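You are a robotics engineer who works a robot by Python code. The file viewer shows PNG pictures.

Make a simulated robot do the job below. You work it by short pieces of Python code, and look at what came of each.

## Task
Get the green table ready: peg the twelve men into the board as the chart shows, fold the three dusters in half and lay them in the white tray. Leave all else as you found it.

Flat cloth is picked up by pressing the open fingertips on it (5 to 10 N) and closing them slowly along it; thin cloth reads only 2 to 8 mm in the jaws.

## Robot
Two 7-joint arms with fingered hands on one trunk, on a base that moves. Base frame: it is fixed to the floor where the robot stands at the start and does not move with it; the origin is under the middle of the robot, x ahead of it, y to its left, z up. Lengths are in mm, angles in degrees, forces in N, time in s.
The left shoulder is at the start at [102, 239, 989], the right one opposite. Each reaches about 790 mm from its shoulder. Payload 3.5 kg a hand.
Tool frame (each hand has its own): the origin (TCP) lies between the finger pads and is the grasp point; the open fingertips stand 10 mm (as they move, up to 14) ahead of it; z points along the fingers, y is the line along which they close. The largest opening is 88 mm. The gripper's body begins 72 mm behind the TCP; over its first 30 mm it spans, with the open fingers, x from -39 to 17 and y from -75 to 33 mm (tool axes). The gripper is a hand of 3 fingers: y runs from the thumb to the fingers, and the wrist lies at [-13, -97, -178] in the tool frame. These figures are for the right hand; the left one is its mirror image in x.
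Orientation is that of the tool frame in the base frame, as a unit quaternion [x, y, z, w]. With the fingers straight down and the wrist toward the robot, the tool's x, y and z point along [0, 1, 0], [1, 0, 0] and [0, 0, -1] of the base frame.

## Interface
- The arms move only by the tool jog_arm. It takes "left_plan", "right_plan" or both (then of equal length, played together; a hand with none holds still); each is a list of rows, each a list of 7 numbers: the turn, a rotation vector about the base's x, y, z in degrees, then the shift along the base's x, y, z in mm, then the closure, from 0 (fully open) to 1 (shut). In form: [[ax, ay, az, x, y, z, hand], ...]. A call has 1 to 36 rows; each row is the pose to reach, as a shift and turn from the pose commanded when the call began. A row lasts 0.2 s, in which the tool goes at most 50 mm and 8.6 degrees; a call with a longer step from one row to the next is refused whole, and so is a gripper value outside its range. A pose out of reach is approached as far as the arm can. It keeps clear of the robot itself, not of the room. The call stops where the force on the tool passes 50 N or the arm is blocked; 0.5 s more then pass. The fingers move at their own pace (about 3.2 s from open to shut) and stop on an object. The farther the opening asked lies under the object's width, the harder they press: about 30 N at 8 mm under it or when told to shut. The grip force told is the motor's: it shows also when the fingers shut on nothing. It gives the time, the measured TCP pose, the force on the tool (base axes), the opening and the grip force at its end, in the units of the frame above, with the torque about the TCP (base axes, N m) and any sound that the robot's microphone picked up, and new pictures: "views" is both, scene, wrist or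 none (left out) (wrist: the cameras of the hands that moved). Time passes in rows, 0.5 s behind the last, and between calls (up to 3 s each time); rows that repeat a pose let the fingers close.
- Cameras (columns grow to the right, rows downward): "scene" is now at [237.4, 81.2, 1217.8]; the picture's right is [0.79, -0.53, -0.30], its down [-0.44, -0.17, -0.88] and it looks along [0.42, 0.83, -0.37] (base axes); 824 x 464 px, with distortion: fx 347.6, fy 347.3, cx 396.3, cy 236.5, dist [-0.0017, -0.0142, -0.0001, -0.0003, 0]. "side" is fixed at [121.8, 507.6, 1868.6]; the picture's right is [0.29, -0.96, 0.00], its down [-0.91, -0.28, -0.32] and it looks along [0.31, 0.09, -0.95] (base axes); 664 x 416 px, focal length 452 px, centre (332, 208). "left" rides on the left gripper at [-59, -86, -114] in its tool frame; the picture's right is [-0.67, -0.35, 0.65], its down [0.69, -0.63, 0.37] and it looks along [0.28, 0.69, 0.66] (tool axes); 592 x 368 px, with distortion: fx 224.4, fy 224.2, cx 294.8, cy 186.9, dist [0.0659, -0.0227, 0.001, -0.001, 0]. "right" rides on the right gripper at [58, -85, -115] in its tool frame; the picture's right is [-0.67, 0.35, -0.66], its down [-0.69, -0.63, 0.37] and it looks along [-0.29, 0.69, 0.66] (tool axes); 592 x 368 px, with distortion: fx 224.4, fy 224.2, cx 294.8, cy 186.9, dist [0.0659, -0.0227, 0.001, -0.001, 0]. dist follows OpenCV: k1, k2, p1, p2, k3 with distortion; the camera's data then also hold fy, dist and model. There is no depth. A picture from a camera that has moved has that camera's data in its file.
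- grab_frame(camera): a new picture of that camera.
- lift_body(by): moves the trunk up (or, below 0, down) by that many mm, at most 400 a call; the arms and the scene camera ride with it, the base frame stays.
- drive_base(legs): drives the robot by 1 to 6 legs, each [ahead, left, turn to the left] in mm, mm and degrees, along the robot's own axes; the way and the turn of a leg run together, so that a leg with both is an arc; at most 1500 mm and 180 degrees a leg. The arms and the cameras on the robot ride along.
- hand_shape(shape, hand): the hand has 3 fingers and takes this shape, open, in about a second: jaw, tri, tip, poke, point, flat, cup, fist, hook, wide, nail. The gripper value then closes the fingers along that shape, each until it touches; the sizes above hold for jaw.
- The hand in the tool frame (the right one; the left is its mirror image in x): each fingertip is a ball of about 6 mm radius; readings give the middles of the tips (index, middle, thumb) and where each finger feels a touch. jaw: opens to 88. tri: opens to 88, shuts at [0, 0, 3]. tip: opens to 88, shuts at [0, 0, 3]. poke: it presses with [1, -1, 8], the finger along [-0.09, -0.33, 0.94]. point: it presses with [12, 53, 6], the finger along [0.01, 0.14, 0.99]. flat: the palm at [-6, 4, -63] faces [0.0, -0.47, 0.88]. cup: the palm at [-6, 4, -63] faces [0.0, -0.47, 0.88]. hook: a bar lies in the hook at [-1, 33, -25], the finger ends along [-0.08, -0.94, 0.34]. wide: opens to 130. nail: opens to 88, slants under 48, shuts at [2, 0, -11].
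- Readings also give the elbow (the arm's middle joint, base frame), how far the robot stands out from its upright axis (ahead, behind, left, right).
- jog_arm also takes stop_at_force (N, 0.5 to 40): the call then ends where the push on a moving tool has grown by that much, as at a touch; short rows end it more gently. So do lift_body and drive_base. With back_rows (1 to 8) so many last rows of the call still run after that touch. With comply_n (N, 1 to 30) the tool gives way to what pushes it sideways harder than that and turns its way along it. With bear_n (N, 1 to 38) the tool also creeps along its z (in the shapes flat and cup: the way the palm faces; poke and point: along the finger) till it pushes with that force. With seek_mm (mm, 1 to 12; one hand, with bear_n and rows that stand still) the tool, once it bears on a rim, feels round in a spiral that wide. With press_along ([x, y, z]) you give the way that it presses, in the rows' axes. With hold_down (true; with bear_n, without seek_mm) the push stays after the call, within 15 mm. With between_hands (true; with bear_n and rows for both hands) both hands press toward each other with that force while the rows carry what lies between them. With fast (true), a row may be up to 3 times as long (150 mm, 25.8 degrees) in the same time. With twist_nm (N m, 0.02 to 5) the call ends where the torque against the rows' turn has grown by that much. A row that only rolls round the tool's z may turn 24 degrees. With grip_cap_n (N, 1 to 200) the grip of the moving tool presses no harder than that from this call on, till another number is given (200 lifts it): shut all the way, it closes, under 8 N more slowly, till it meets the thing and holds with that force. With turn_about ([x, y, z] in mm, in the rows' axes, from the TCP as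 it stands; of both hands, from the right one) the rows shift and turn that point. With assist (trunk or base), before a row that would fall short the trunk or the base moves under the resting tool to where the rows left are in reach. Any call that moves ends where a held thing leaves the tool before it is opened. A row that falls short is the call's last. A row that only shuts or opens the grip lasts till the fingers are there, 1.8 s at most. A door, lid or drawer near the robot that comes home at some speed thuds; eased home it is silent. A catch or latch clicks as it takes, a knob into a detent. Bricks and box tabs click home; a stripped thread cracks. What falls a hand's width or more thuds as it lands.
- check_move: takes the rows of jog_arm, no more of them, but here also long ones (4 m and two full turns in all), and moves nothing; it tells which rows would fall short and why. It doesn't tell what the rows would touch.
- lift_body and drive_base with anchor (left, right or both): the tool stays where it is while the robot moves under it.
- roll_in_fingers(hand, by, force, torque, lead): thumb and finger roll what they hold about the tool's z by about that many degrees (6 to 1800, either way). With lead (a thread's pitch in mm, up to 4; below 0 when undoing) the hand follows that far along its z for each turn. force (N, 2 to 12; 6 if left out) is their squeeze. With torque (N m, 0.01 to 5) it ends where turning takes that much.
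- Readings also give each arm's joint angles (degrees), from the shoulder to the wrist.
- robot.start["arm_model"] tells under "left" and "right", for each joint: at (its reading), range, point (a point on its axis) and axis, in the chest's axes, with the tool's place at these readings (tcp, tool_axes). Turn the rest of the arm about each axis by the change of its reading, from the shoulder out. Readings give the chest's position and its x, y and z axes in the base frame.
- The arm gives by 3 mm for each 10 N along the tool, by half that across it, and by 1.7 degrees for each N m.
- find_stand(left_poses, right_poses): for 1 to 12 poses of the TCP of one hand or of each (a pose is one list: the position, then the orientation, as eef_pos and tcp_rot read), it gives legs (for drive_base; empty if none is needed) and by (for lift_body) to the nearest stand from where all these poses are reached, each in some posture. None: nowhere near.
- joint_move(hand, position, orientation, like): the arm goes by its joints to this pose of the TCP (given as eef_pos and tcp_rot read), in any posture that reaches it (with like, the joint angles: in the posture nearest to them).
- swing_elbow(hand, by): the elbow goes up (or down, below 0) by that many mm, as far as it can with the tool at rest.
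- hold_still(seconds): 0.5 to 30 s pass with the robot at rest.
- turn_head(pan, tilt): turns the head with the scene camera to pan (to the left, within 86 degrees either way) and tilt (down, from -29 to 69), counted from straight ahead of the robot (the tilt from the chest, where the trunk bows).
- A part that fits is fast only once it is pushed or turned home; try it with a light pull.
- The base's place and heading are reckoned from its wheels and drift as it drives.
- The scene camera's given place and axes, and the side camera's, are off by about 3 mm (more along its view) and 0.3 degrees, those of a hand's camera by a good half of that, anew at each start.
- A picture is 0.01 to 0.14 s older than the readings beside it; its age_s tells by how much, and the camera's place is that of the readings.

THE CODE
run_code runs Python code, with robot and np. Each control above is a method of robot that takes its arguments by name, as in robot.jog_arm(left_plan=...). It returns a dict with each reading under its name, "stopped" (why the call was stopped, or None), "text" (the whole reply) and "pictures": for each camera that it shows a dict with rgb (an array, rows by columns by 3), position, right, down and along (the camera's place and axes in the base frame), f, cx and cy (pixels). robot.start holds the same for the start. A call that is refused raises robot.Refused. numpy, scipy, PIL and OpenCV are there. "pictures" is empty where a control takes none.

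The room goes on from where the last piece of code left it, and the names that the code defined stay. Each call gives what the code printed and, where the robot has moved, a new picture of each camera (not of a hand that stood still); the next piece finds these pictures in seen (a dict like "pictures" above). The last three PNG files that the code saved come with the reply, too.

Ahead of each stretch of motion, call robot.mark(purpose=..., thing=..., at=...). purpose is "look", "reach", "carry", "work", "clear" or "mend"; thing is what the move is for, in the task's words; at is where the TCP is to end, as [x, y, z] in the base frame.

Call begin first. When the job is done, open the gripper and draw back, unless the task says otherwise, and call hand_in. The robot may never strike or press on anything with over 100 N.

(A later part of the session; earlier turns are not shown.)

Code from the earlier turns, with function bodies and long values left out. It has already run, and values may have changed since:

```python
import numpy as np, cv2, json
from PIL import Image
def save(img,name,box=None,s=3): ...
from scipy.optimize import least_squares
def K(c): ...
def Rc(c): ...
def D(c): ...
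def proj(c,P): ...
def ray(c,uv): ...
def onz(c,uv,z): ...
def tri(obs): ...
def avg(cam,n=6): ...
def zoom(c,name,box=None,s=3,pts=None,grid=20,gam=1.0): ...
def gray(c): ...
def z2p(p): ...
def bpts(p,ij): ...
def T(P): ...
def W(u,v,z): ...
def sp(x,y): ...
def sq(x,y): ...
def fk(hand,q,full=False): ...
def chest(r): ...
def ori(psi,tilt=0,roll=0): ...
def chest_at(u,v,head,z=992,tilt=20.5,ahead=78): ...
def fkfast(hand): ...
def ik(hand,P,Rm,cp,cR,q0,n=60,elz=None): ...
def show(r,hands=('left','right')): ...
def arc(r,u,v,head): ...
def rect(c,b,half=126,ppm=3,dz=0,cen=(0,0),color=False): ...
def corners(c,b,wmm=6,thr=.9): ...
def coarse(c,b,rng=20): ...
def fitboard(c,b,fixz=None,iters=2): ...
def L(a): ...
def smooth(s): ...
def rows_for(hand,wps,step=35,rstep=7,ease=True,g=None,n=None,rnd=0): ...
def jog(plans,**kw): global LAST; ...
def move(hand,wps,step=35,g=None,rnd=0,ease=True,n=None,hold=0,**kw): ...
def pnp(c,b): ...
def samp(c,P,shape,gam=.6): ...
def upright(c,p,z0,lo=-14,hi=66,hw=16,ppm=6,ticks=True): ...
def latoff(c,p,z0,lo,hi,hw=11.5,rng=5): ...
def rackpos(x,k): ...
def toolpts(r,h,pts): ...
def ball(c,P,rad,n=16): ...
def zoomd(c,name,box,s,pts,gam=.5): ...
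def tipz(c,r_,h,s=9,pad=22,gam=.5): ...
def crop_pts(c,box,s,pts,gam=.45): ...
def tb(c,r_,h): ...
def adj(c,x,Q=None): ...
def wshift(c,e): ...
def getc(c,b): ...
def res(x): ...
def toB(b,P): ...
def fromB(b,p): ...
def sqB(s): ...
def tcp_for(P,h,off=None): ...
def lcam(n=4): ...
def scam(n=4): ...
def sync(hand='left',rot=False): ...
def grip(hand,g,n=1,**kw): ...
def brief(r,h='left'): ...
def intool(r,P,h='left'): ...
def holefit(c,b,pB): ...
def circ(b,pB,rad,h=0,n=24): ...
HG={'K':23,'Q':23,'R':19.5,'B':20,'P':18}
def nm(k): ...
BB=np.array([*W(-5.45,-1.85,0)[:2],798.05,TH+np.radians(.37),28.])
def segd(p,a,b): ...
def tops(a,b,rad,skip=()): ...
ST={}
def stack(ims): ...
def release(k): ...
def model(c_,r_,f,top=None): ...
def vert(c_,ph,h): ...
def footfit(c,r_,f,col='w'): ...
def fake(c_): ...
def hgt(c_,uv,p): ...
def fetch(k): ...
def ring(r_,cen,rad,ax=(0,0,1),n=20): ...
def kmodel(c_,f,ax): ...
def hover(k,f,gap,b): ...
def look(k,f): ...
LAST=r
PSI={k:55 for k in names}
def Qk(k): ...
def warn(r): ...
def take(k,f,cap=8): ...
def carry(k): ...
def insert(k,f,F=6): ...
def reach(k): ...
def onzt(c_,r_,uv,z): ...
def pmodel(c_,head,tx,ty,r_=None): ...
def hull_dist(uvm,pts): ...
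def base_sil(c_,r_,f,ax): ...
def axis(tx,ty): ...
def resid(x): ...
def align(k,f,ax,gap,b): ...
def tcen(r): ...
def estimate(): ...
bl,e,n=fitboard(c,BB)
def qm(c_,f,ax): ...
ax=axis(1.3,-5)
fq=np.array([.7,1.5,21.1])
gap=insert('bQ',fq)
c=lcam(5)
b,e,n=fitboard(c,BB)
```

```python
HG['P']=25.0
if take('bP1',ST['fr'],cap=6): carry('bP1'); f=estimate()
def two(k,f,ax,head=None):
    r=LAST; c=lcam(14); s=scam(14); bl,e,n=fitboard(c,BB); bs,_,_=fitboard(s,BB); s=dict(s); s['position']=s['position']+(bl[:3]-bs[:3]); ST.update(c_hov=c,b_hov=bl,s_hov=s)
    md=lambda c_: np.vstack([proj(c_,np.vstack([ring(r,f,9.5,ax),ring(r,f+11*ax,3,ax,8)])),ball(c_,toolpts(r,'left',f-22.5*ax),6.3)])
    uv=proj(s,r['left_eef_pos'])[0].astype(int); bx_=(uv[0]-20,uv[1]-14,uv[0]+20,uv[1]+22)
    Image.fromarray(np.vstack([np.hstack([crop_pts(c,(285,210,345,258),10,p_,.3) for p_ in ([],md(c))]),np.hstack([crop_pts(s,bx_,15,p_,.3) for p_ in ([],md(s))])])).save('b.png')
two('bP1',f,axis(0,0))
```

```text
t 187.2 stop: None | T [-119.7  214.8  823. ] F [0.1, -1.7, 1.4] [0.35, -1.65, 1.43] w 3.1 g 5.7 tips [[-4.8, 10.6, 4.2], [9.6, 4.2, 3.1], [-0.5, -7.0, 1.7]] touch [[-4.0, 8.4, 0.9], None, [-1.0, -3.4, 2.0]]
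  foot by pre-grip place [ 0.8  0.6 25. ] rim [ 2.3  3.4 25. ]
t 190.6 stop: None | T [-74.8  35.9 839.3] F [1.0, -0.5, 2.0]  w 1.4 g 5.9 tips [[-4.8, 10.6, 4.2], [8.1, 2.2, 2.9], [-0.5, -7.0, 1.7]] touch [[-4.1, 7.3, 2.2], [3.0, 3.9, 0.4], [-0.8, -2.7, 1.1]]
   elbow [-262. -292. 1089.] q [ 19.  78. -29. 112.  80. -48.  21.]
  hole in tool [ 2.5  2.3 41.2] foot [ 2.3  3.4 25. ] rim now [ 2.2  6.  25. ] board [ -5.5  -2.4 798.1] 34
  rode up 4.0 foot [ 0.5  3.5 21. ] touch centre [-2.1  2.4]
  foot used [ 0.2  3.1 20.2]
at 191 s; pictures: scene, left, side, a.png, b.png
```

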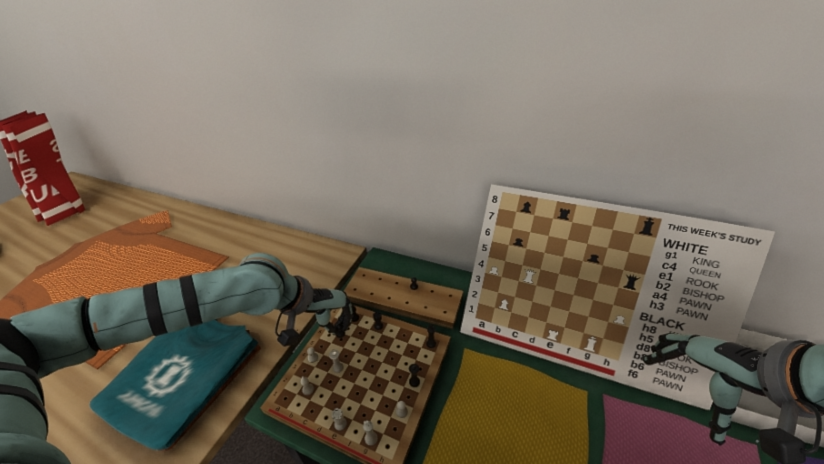

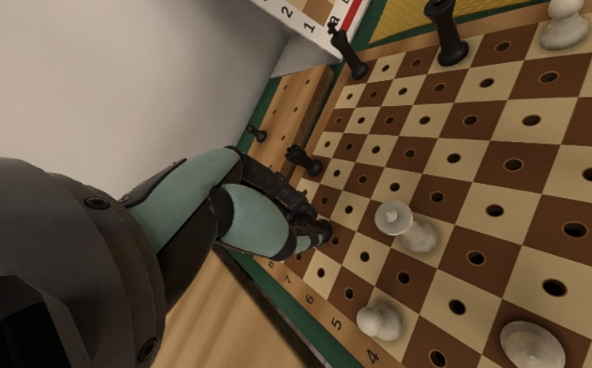

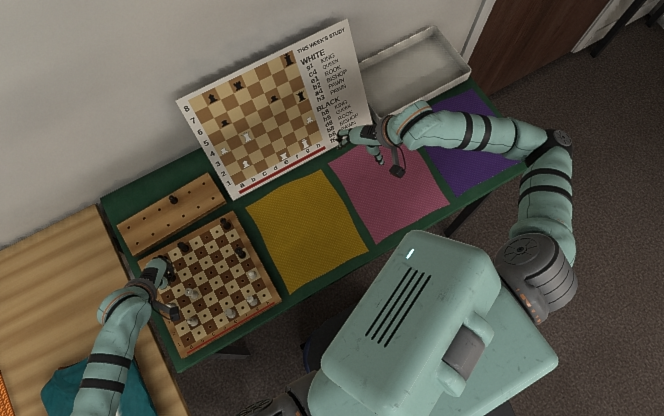

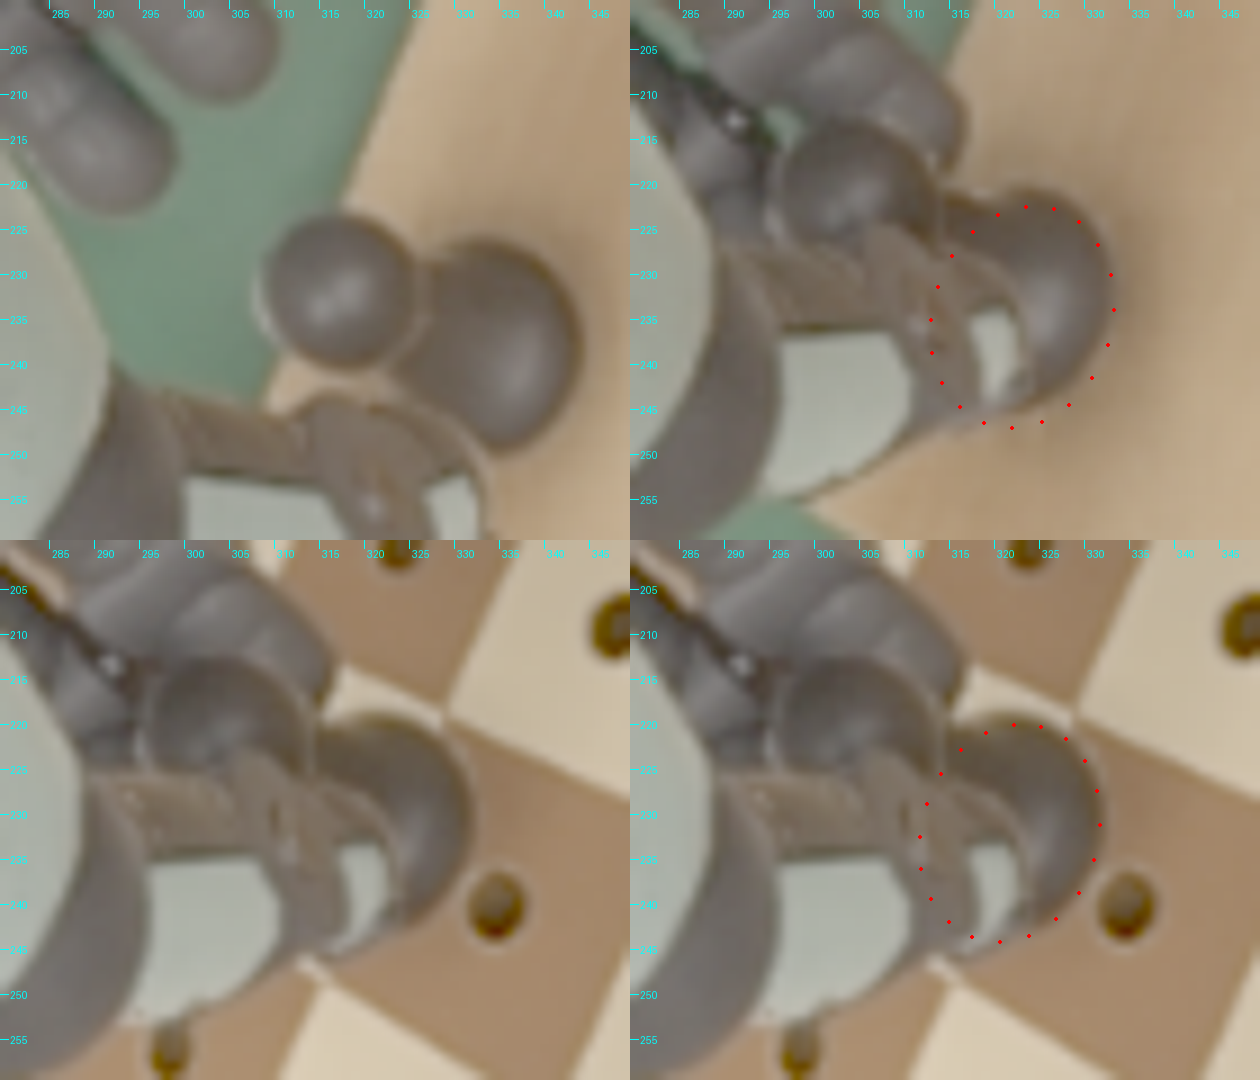

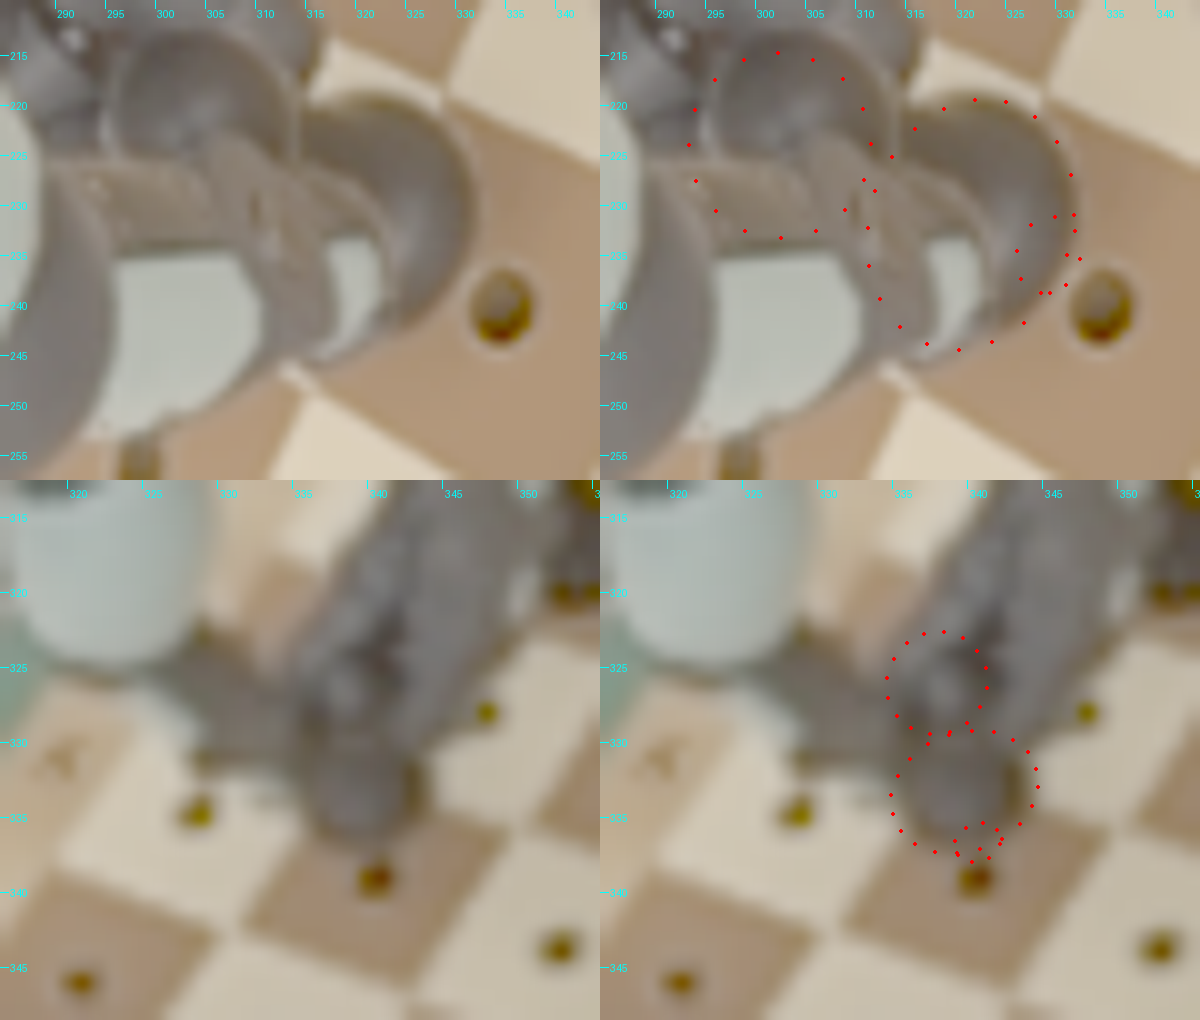

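```python
ax=axis(4.5,.3); fq=np.array([0,3.2,20.2]); align('bP1',fq,ax,13.6,ST['b_hov'])
```

```text
t 191.2 stop: None | T [-79.   37.  831.8] F [1.2, 0.9, 0.7]  w 1.4 g 6.3 tips [[-4.8, 10.6, 4.2], [8.1, 2.2, 2.9], [-0.5, -7.0, 1.7]] touch [[-3.1, 8.3, 1.6], [3.8, 3.5, 1.1], [-1.3, -3.2, 1.9]]
   elbow [-261. -290. 1086.] q [ 19.  78. -30. 108.  88. -46.  14.]
foot over hole (board axes) [-0.5 -0.1 13.8]
at 191 s; pictures: scene, left, side, a.png
```

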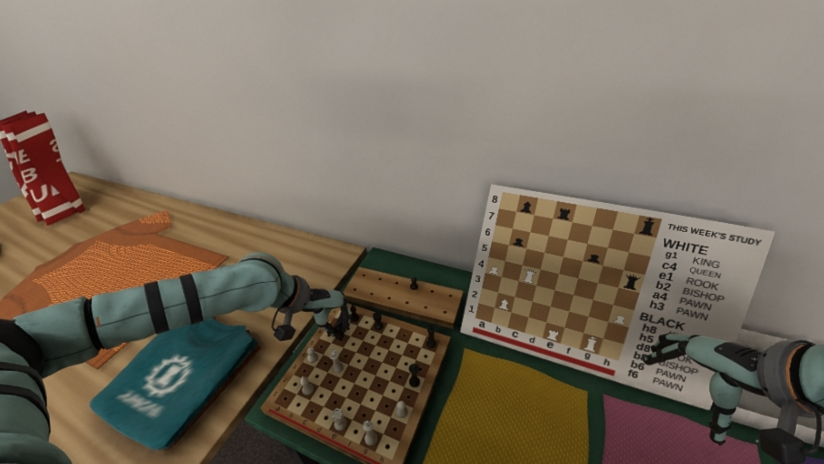

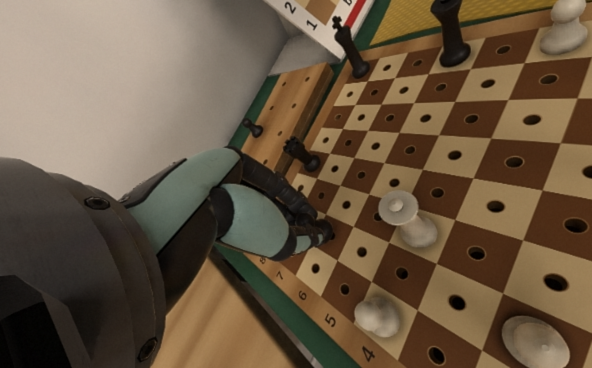

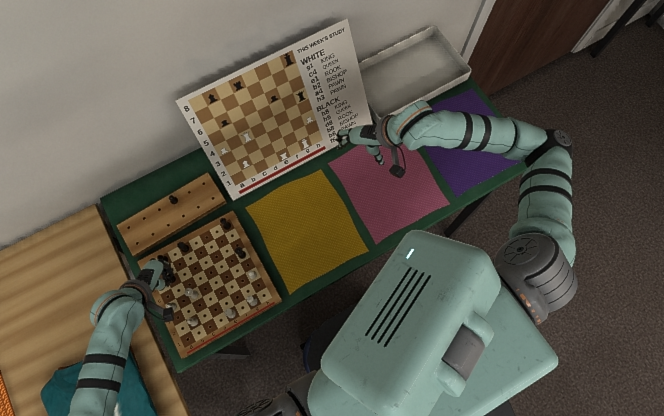

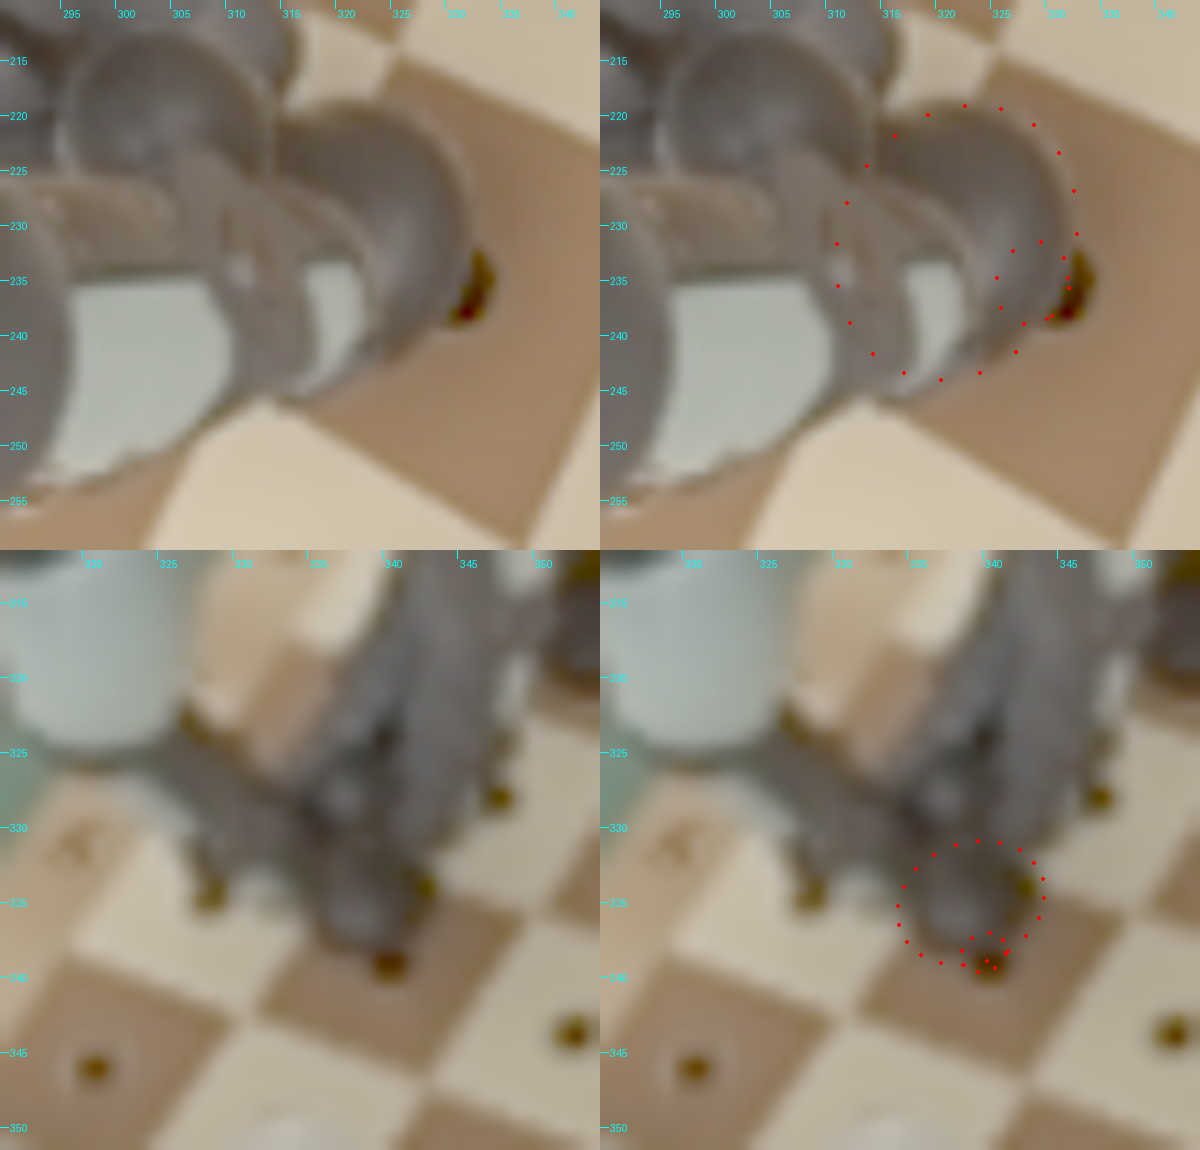

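```python
gap=insert('bP1',fq); print(gap)
if gap<2.5:
    release('bP1'); reach('bP2')
```

```text
t 193.5 stop: stopped in row 8 (left hand): the force on the tool changed by as much as was asked; the commanded pose now lies on the row's line, as far along as the tool got | T [-78.5  37.2 818.1] F [0.7, -0.3, 3.6]  w 3.1 g 4.6 tips [[-5.0, 10.2, 2.1], [8.1, 2.2, 2.9], [-0.6, -7.6, 1.8]] touch [[-3.9, 6.4, 4.5], [6.3, 2.1, 9.3], [-1.4, -4.4, 1.3]]
  hole in tool [ 0.2  2.8 20.4] foot [ 0.   3.2 20.2] board [ -5.6  -2.5 797.7] 34
0.24459890497612236
t 198.1 stop: None | T [  6.4 222.8 835.9] F [0.1, 0.0, 0.8]  w 29.9 g 0.0 tips [[-5.3, 21.1, 2.4], [8.8, 20.8, 3.0], [0.4, -22.3, 2.0]] touch None
   elbow [-137. -128. 1039.] q [ 55.  46. -41.  65.  90. -62.  -1.]
  man in tool by BB [ 1.7  0.2 37.8] rim [ 1.1  0.4 37.8] [('wP1', array([ 1. , -1.3])), ('wK', array([ 0.9, -1. ])), ('wP2', array([ 0.9, -0.8])), ('bR', array([ 0.8, -1.3])), ('bB', array([ 0.6, -0.9]))]
at 198 s; pictures: scene, left, side, in.png, pre.png
```

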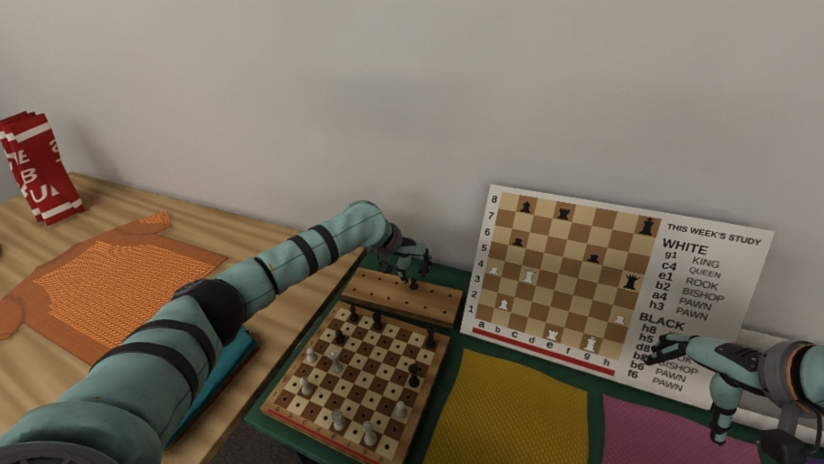

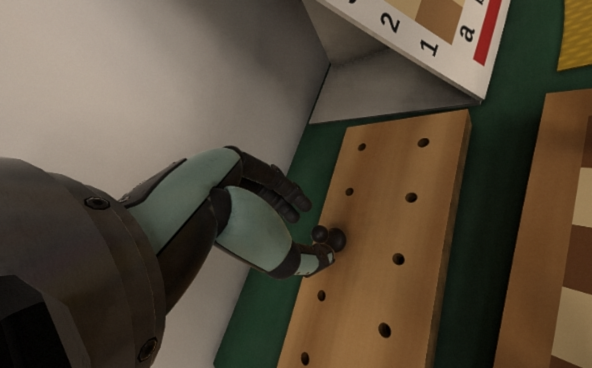

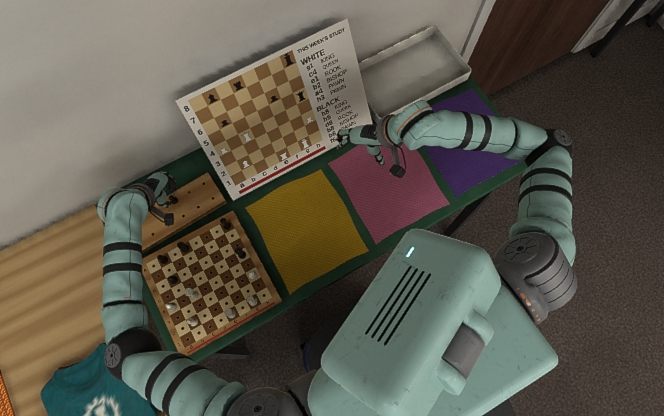

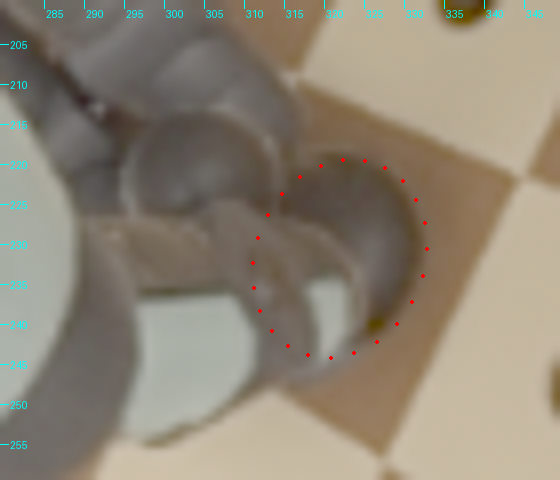

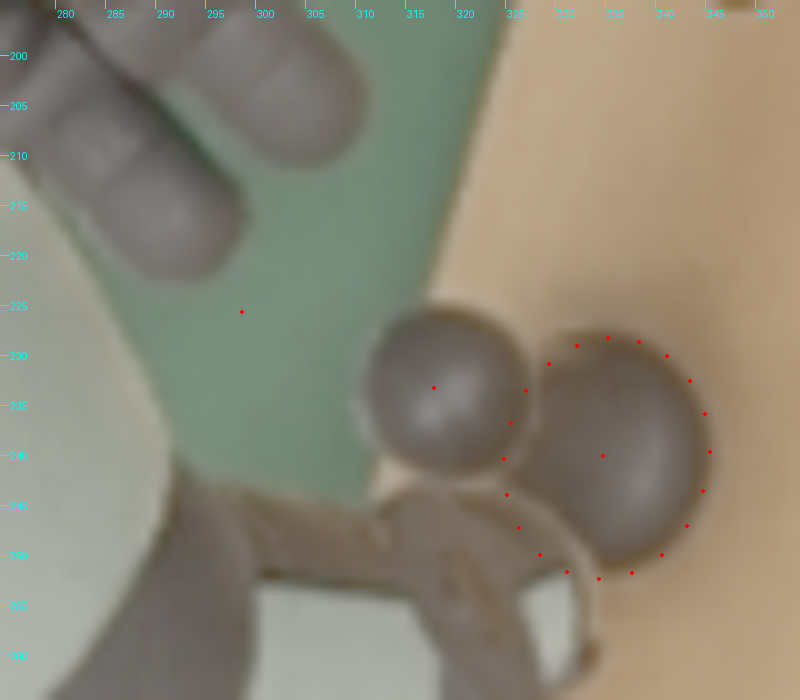

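```python
OFF=np.array([1.5,.1,0])
if take('bP2',ST['fr'],cap=7): carry('bP2'); f=estimate(); two('bP2',f,axis(0,0))
```

```text
t 200.9 stop: None | T [  6.8 222.7 823.5] F [1.1, -1.3, 2.8] [1.05, -1.45, 2.8] w 5.1 g 4.9 tips [[-4.2, 0.4, 1.7], [8.3, 7.9, 2.9], [-0.5, -8.8, 0.6]] touch [[-1.4, -0.5, 2.9], [8.4, 4.6, 2.1], [1.7, -3.4, 1.9]]
  foot by pre-grip place [ 1.4  0.2 25.4] rim [ 2.2  0.3 25.4]
t 203.8 stop: None | T [ 38.   38.1 839.2] F [-0.2, 0.7, 0.8]  w 0.3 g 6.9 tips [[-5.5, -1.1, 1.8], [9.6, 7.1, 4.3], [0.1, -7.5, 2.7]] touch [None, [7.7, 3.8, 2.9], None]
   elbow [-230. -238. 1046.] q [ 32.  66. -39. 118.  70. -61.  36.]
  hole in tool [ 2.3  0.5 41.5] foot [ 2.2  0.3 25.4] rim now [ 3.1  3.3 25.4] board [ -5.3  -2.6 797.7] 22
  rode up 0.7 foot [ 2.8  2.9 24.7] touch centre None
  foot used [ 2.8  2.9 24.7]
at 204 s; pictures: scene, left, side, a.png, b.png
```

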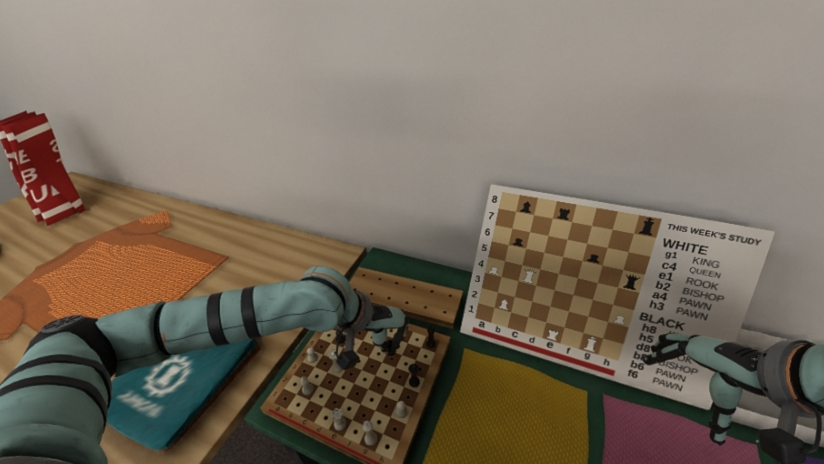

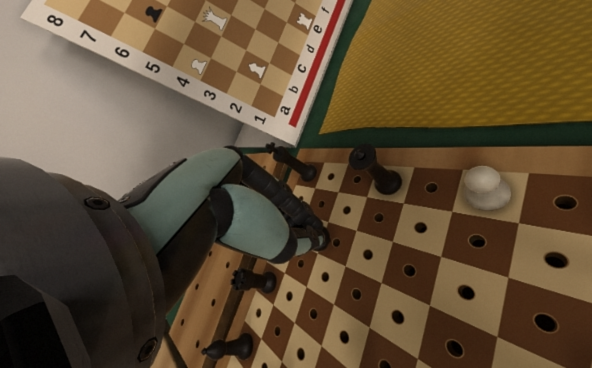

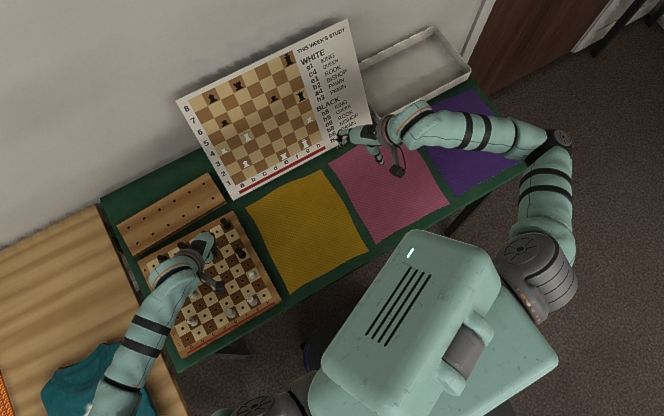

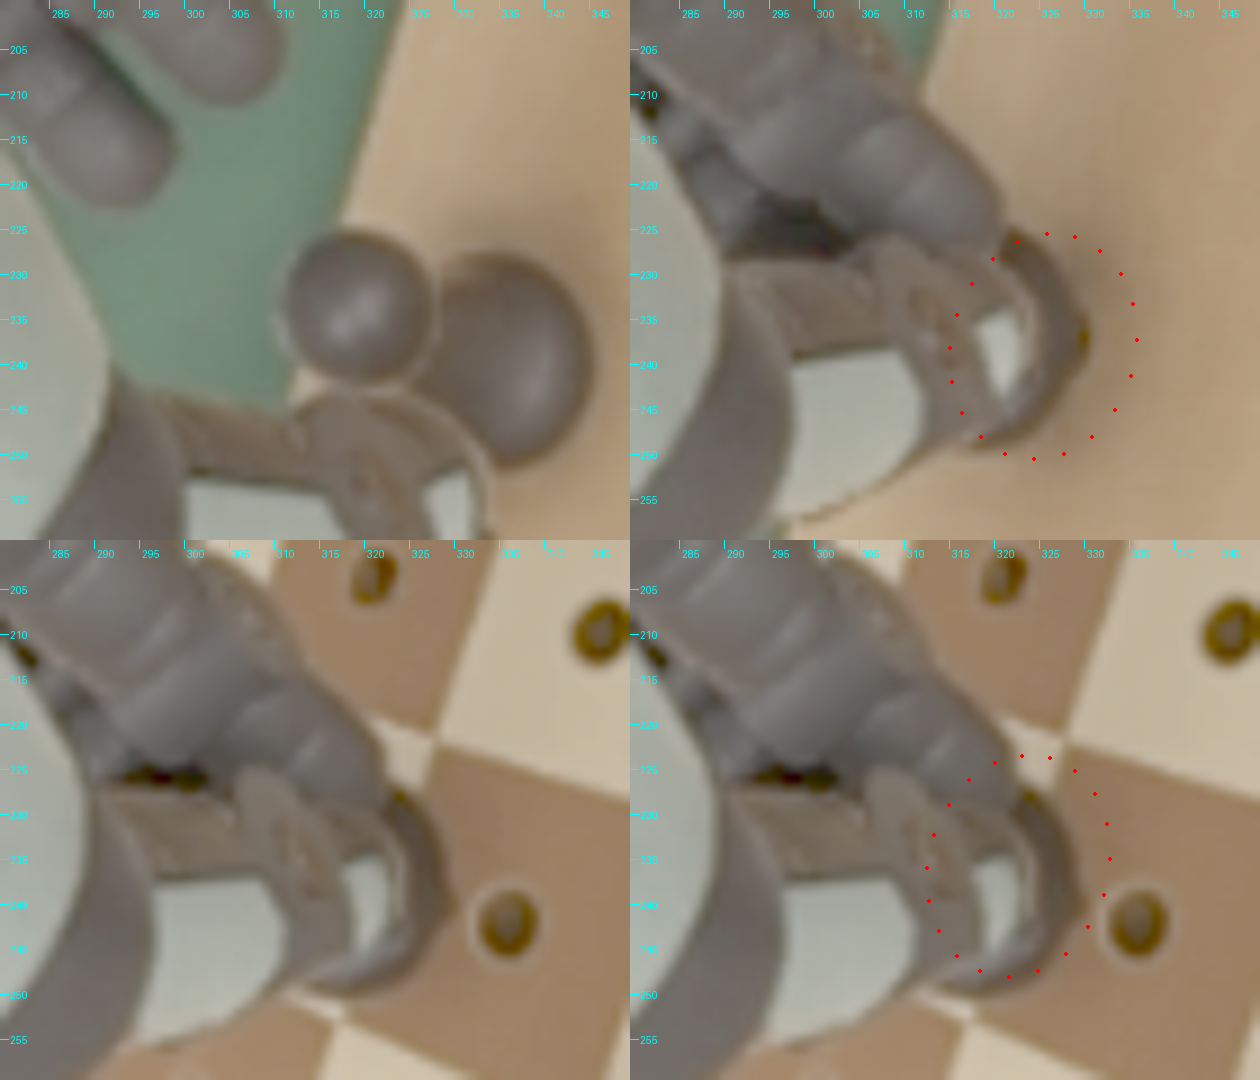

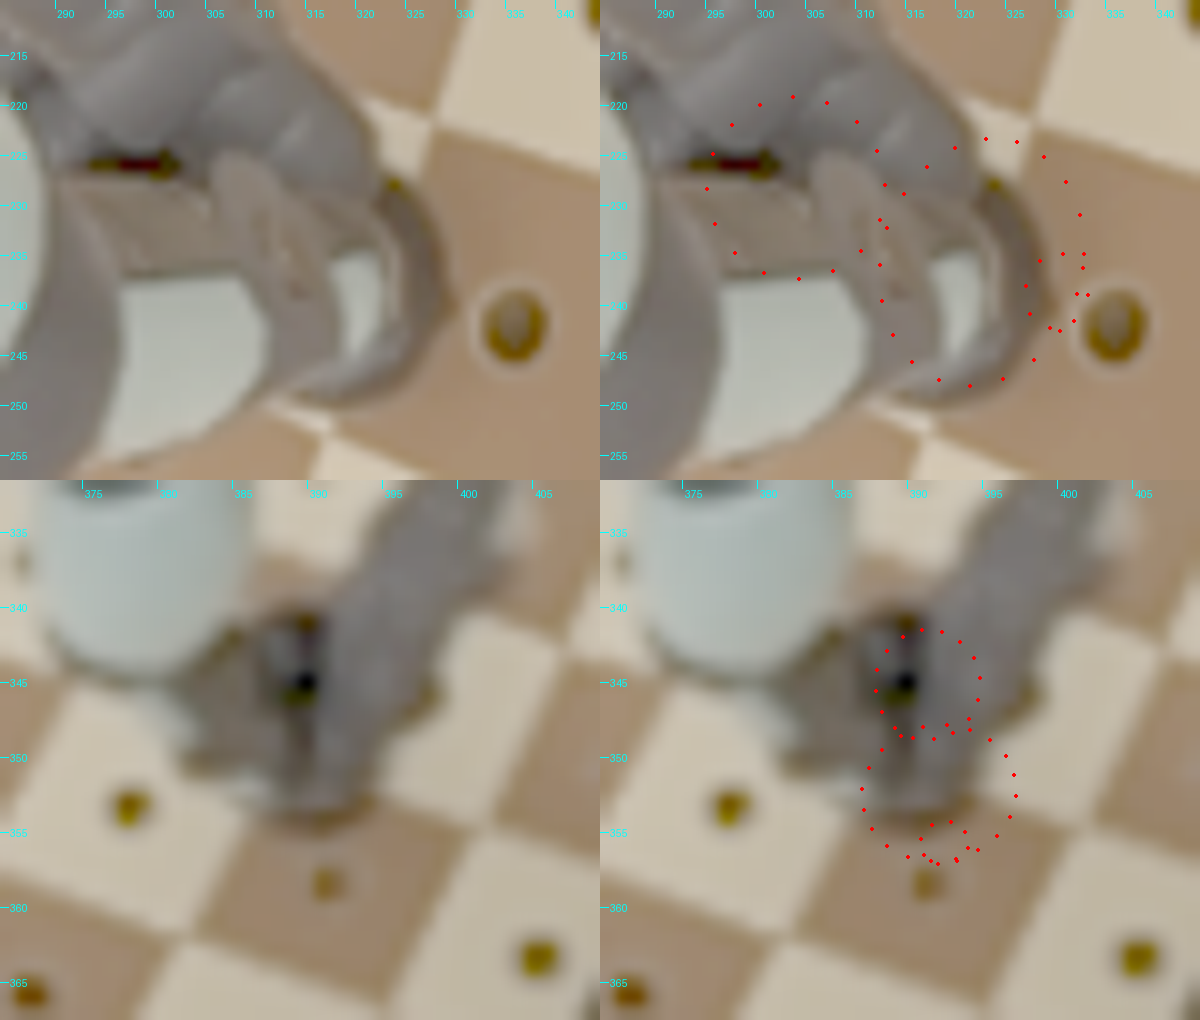

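```python
r=LAST; c=ST['c_hov']; s=ST['s_hov']
obs=[(c,'base',[(324,227.2),(327,230.5),(328.8,235),(327,244.5),(324,248.3),(319.5,250.2),(315,249.7)],.3),
     (c,'head',[(297.5,224)],1.2),(c,'tip',[(330,239.7),(329.3,242),(329.4,237.5)],.4),
     (s,'base',[(390.7,355.5),(393.7,354.4),(395.3,351.5)],.45),
     (s,'head',[(389.3,339.6),(386.4,341.3)],.6)]
def resid(x):
    ax=axis(x[3],x[4]); o=[x[3:]/8]
    for c_,w,pts,sg in obs:
        m=base_sil(c_,r,x[:3],ax) if w=='base' else ball(c_,toolpts(r,'left',x[:3]-22.5*ax),6.3,60) if w=='head' else proj(c_,np.vstack([ring(r,x[:3]+11*ax,2.9,ax,30),ring(r,x[:3],2.9,ax,30)]))
        o.append(hull_dist(m,pts)/sg)
    return np.concatenate(o)
rr=least_squares(resid,[3,0,19,0,0],x_scale=[1,1,1,3,3],jac=lambda x:np.array([(resid(x+d)-resid(x-d))/.2 for d in .1*np.eye(5)]).T); x=rr.x; ax=axis(*x[3:]); print(x,'tip',x[:3]+11*ax,'neck',x[:3]-16*ax,rr.fun.round(1),np.sqrt(np.diag(np.linalg.inv(rr.jac.T@rr.jac))))
two('bP2',x[:3],ax)
```

```text
[ 6.181  3.101 23.872 -4.015  2.068] tip [ 5.411  3.497 34.838] neck [7.301 2.525 7.921] [-0.5  0.3  1.4  0.8 -0.6 -0.3 -0.2  0.9  1.5 -0.1 -0.3 -0.3 -0.1 -0.8  0.   1.9  0.2 -0.4] [0.664 0.891 1.59  1.209 1.235]
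at 204 s; pictures: b.png
```

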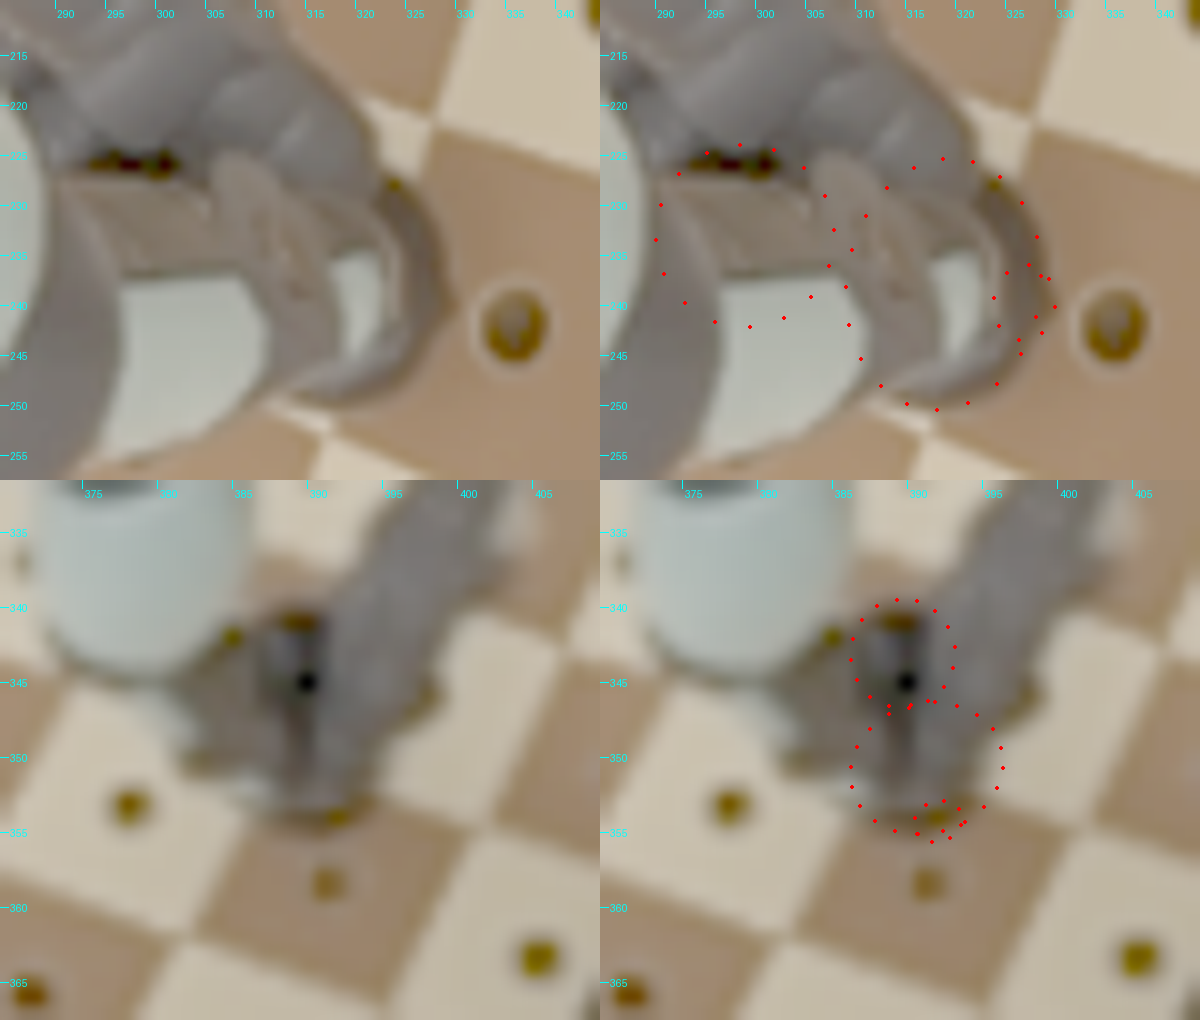

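```python
def resid2(x):
    ax=axis(x[3],x[4]); return np.r_[resid(x),((x[:3]-16.5*ax)-[4.5,.3,2.5])/[.8,.8,1.2]]
rr=least_squares(resid2,[3,0,19,0,0],x_scale=[1,1,1,3,3],jac=lambda x:np.array([(resid2(x+d)-resid2(x-d))/.2 for d in .1*np.eye(5)]).T); x=rr.x; ax=axis(*x[3:]); print(x,'tip',x[:3]+11*ax,rr.fun.round(1))
s=scam(30); bs,_,_=fitboard(s,BB); s['position']=s['position']+(ST['b_hov'][:3]-bs[:3]); print(ST['b_hov'][:3]-bs[:3])
def md(c_,f,ax): return np.vstack([proj(c_,np.vstack([ring(r,f,9.5,ax),ring(r,f+11*ax,3,ax,8)])),ball(c_,toolpts(r,'left',f-22.5*ax),6.3)])
bx_=(378,335,402,362)
stack([crop_pts(s,bx_,16,p_,.6) for p_ in ([],md(s,x[:3],ax),md(s,np.array([6.2,3.1,23.9]),axis(-4,2)),tb(s,r,'left'))]).save('a.png')
stack([crop_pts(ST['c_hov'],(285,210,345,258),10,p_,.4) for p_ in ([],md(ST['c_hov'],x[:3],ax))]).save('b.png')
```

```text
[ 4.641  1.012 20.118 -3.088  1.932] tip [ 4.049  1.383 31.096] [-0.4  0.2  2.5  1.4 -0.3 -0.5 -0.4  1.1  2.1  0.8 -0.6 -0.4 -0.4 -0.7 -0.7  0.6  0.2  0.5  1.3  0.2  1. ]
[ 0.269 -0.544 -0.226]
at 204 s; pictures: a.png, b.png
```

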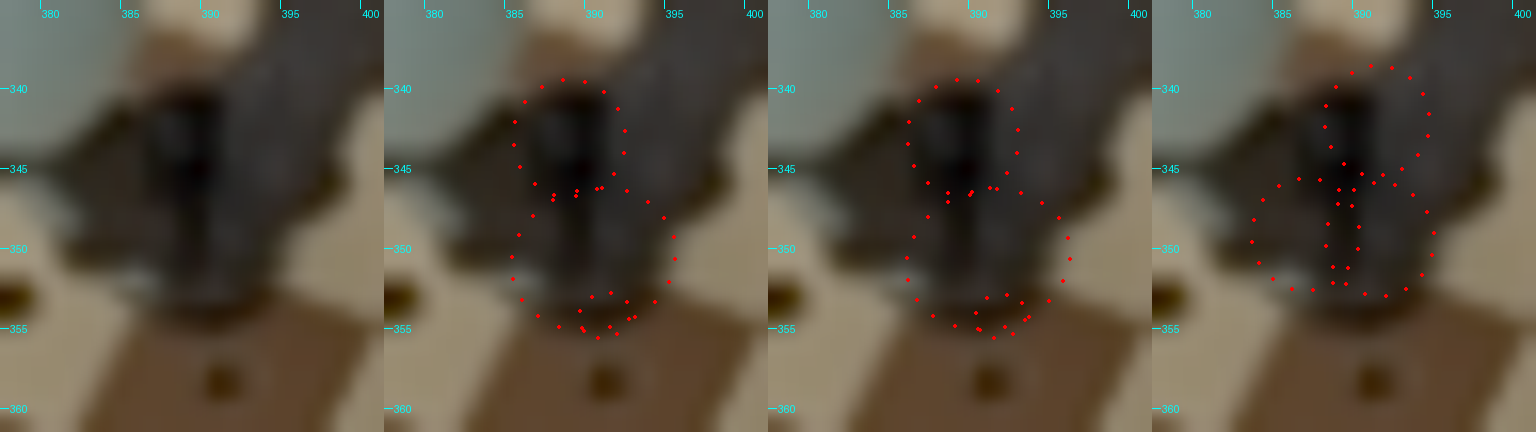

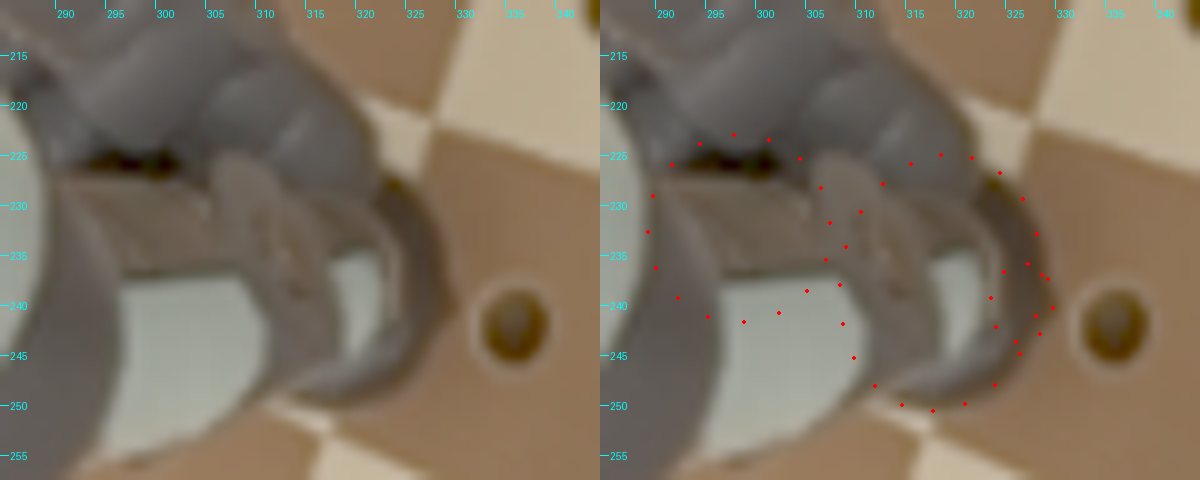

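```python
ax=axis(-3,1.6); fq=np.array([4.4,.6,19.6]); align('bP2',fq,ax,13.6,ST['b_hov'])
```

```text
t 204.5 stop: None | T [ 40.9  37.4 831.2] F [0.3, -0.8, 1.3]  w 0.3 g 7.4 tips [[-5.5, -1.1, 1.8], [9.6, 7.1, 4.3], [0.1, -7.5, 2.7]] touch [None, [8.5, 3.8, 3.6], None]
   elbow [-224. -234. 1039.] q [ 32.  65. -41. 118.  66. -64.  39.]
foot over hole (board axes) [ 0.5  0.6 14. ]
at 205 s; pictures: scene, left, side, a.png
```

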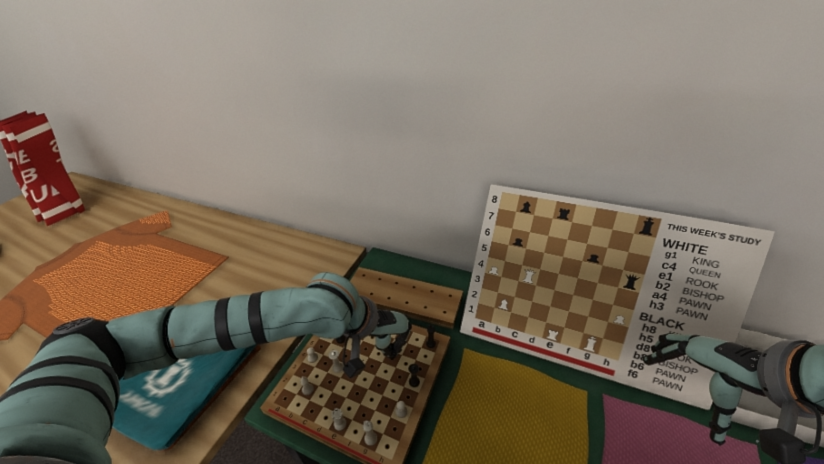

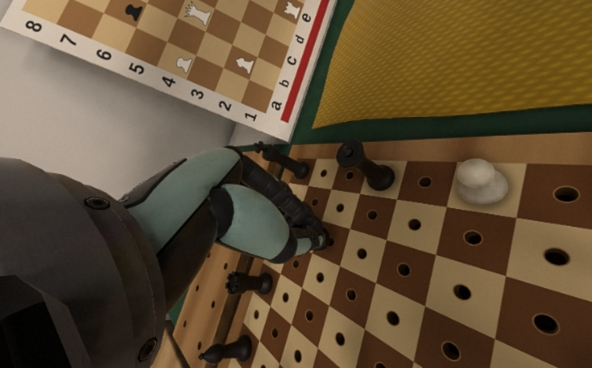

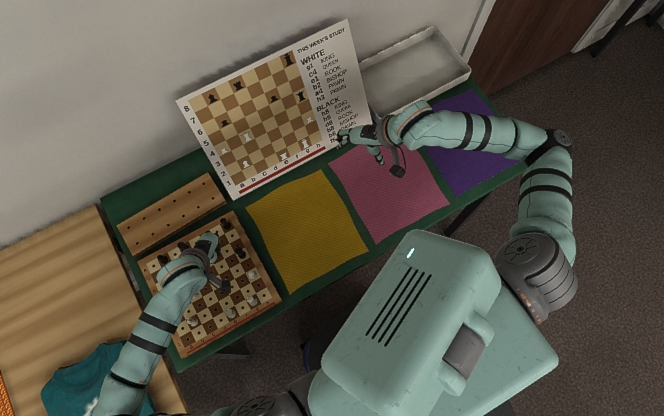

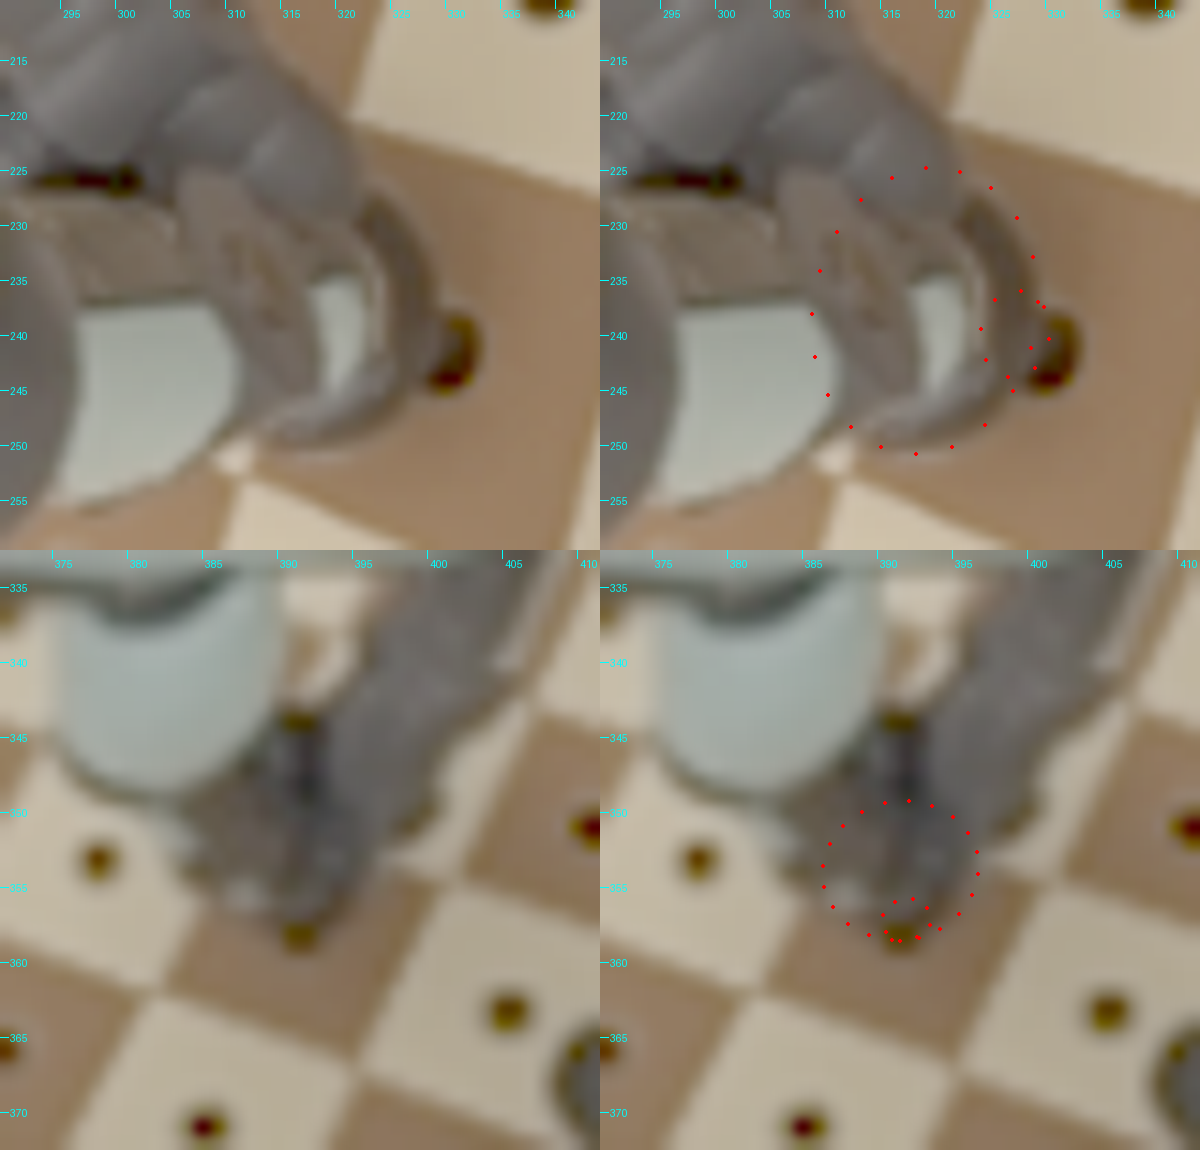

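```python
gap=insert('bP2',fq); print(gap)
```

```text
t 207.1 stop: stopped in row 9 (left hand): the force on the tool changed by as much as was asked; the commanded pose now lies on the row's line, as far along as the tool got | T [ 41.   36.6 818.2] F [0.8, -0.2, 2.9]  w 1.0 g 7.1 tips [[-4.4, -0.7, 1.9], [10.8, 7.1, 2.4], [0.1, -7.5, 2.7]] touch [None, [8.1, 4.5, 3.6], [-0.1, -4.1, 2.2]]
  hole in tool [ 4.8  0.6 20.8] foot [ 4.4  0.6 19.6] board [ -5.5  -2.3 797.6] 21
1.2353819640368862
at 207 s; pictures: scene, left, side, in.png
```

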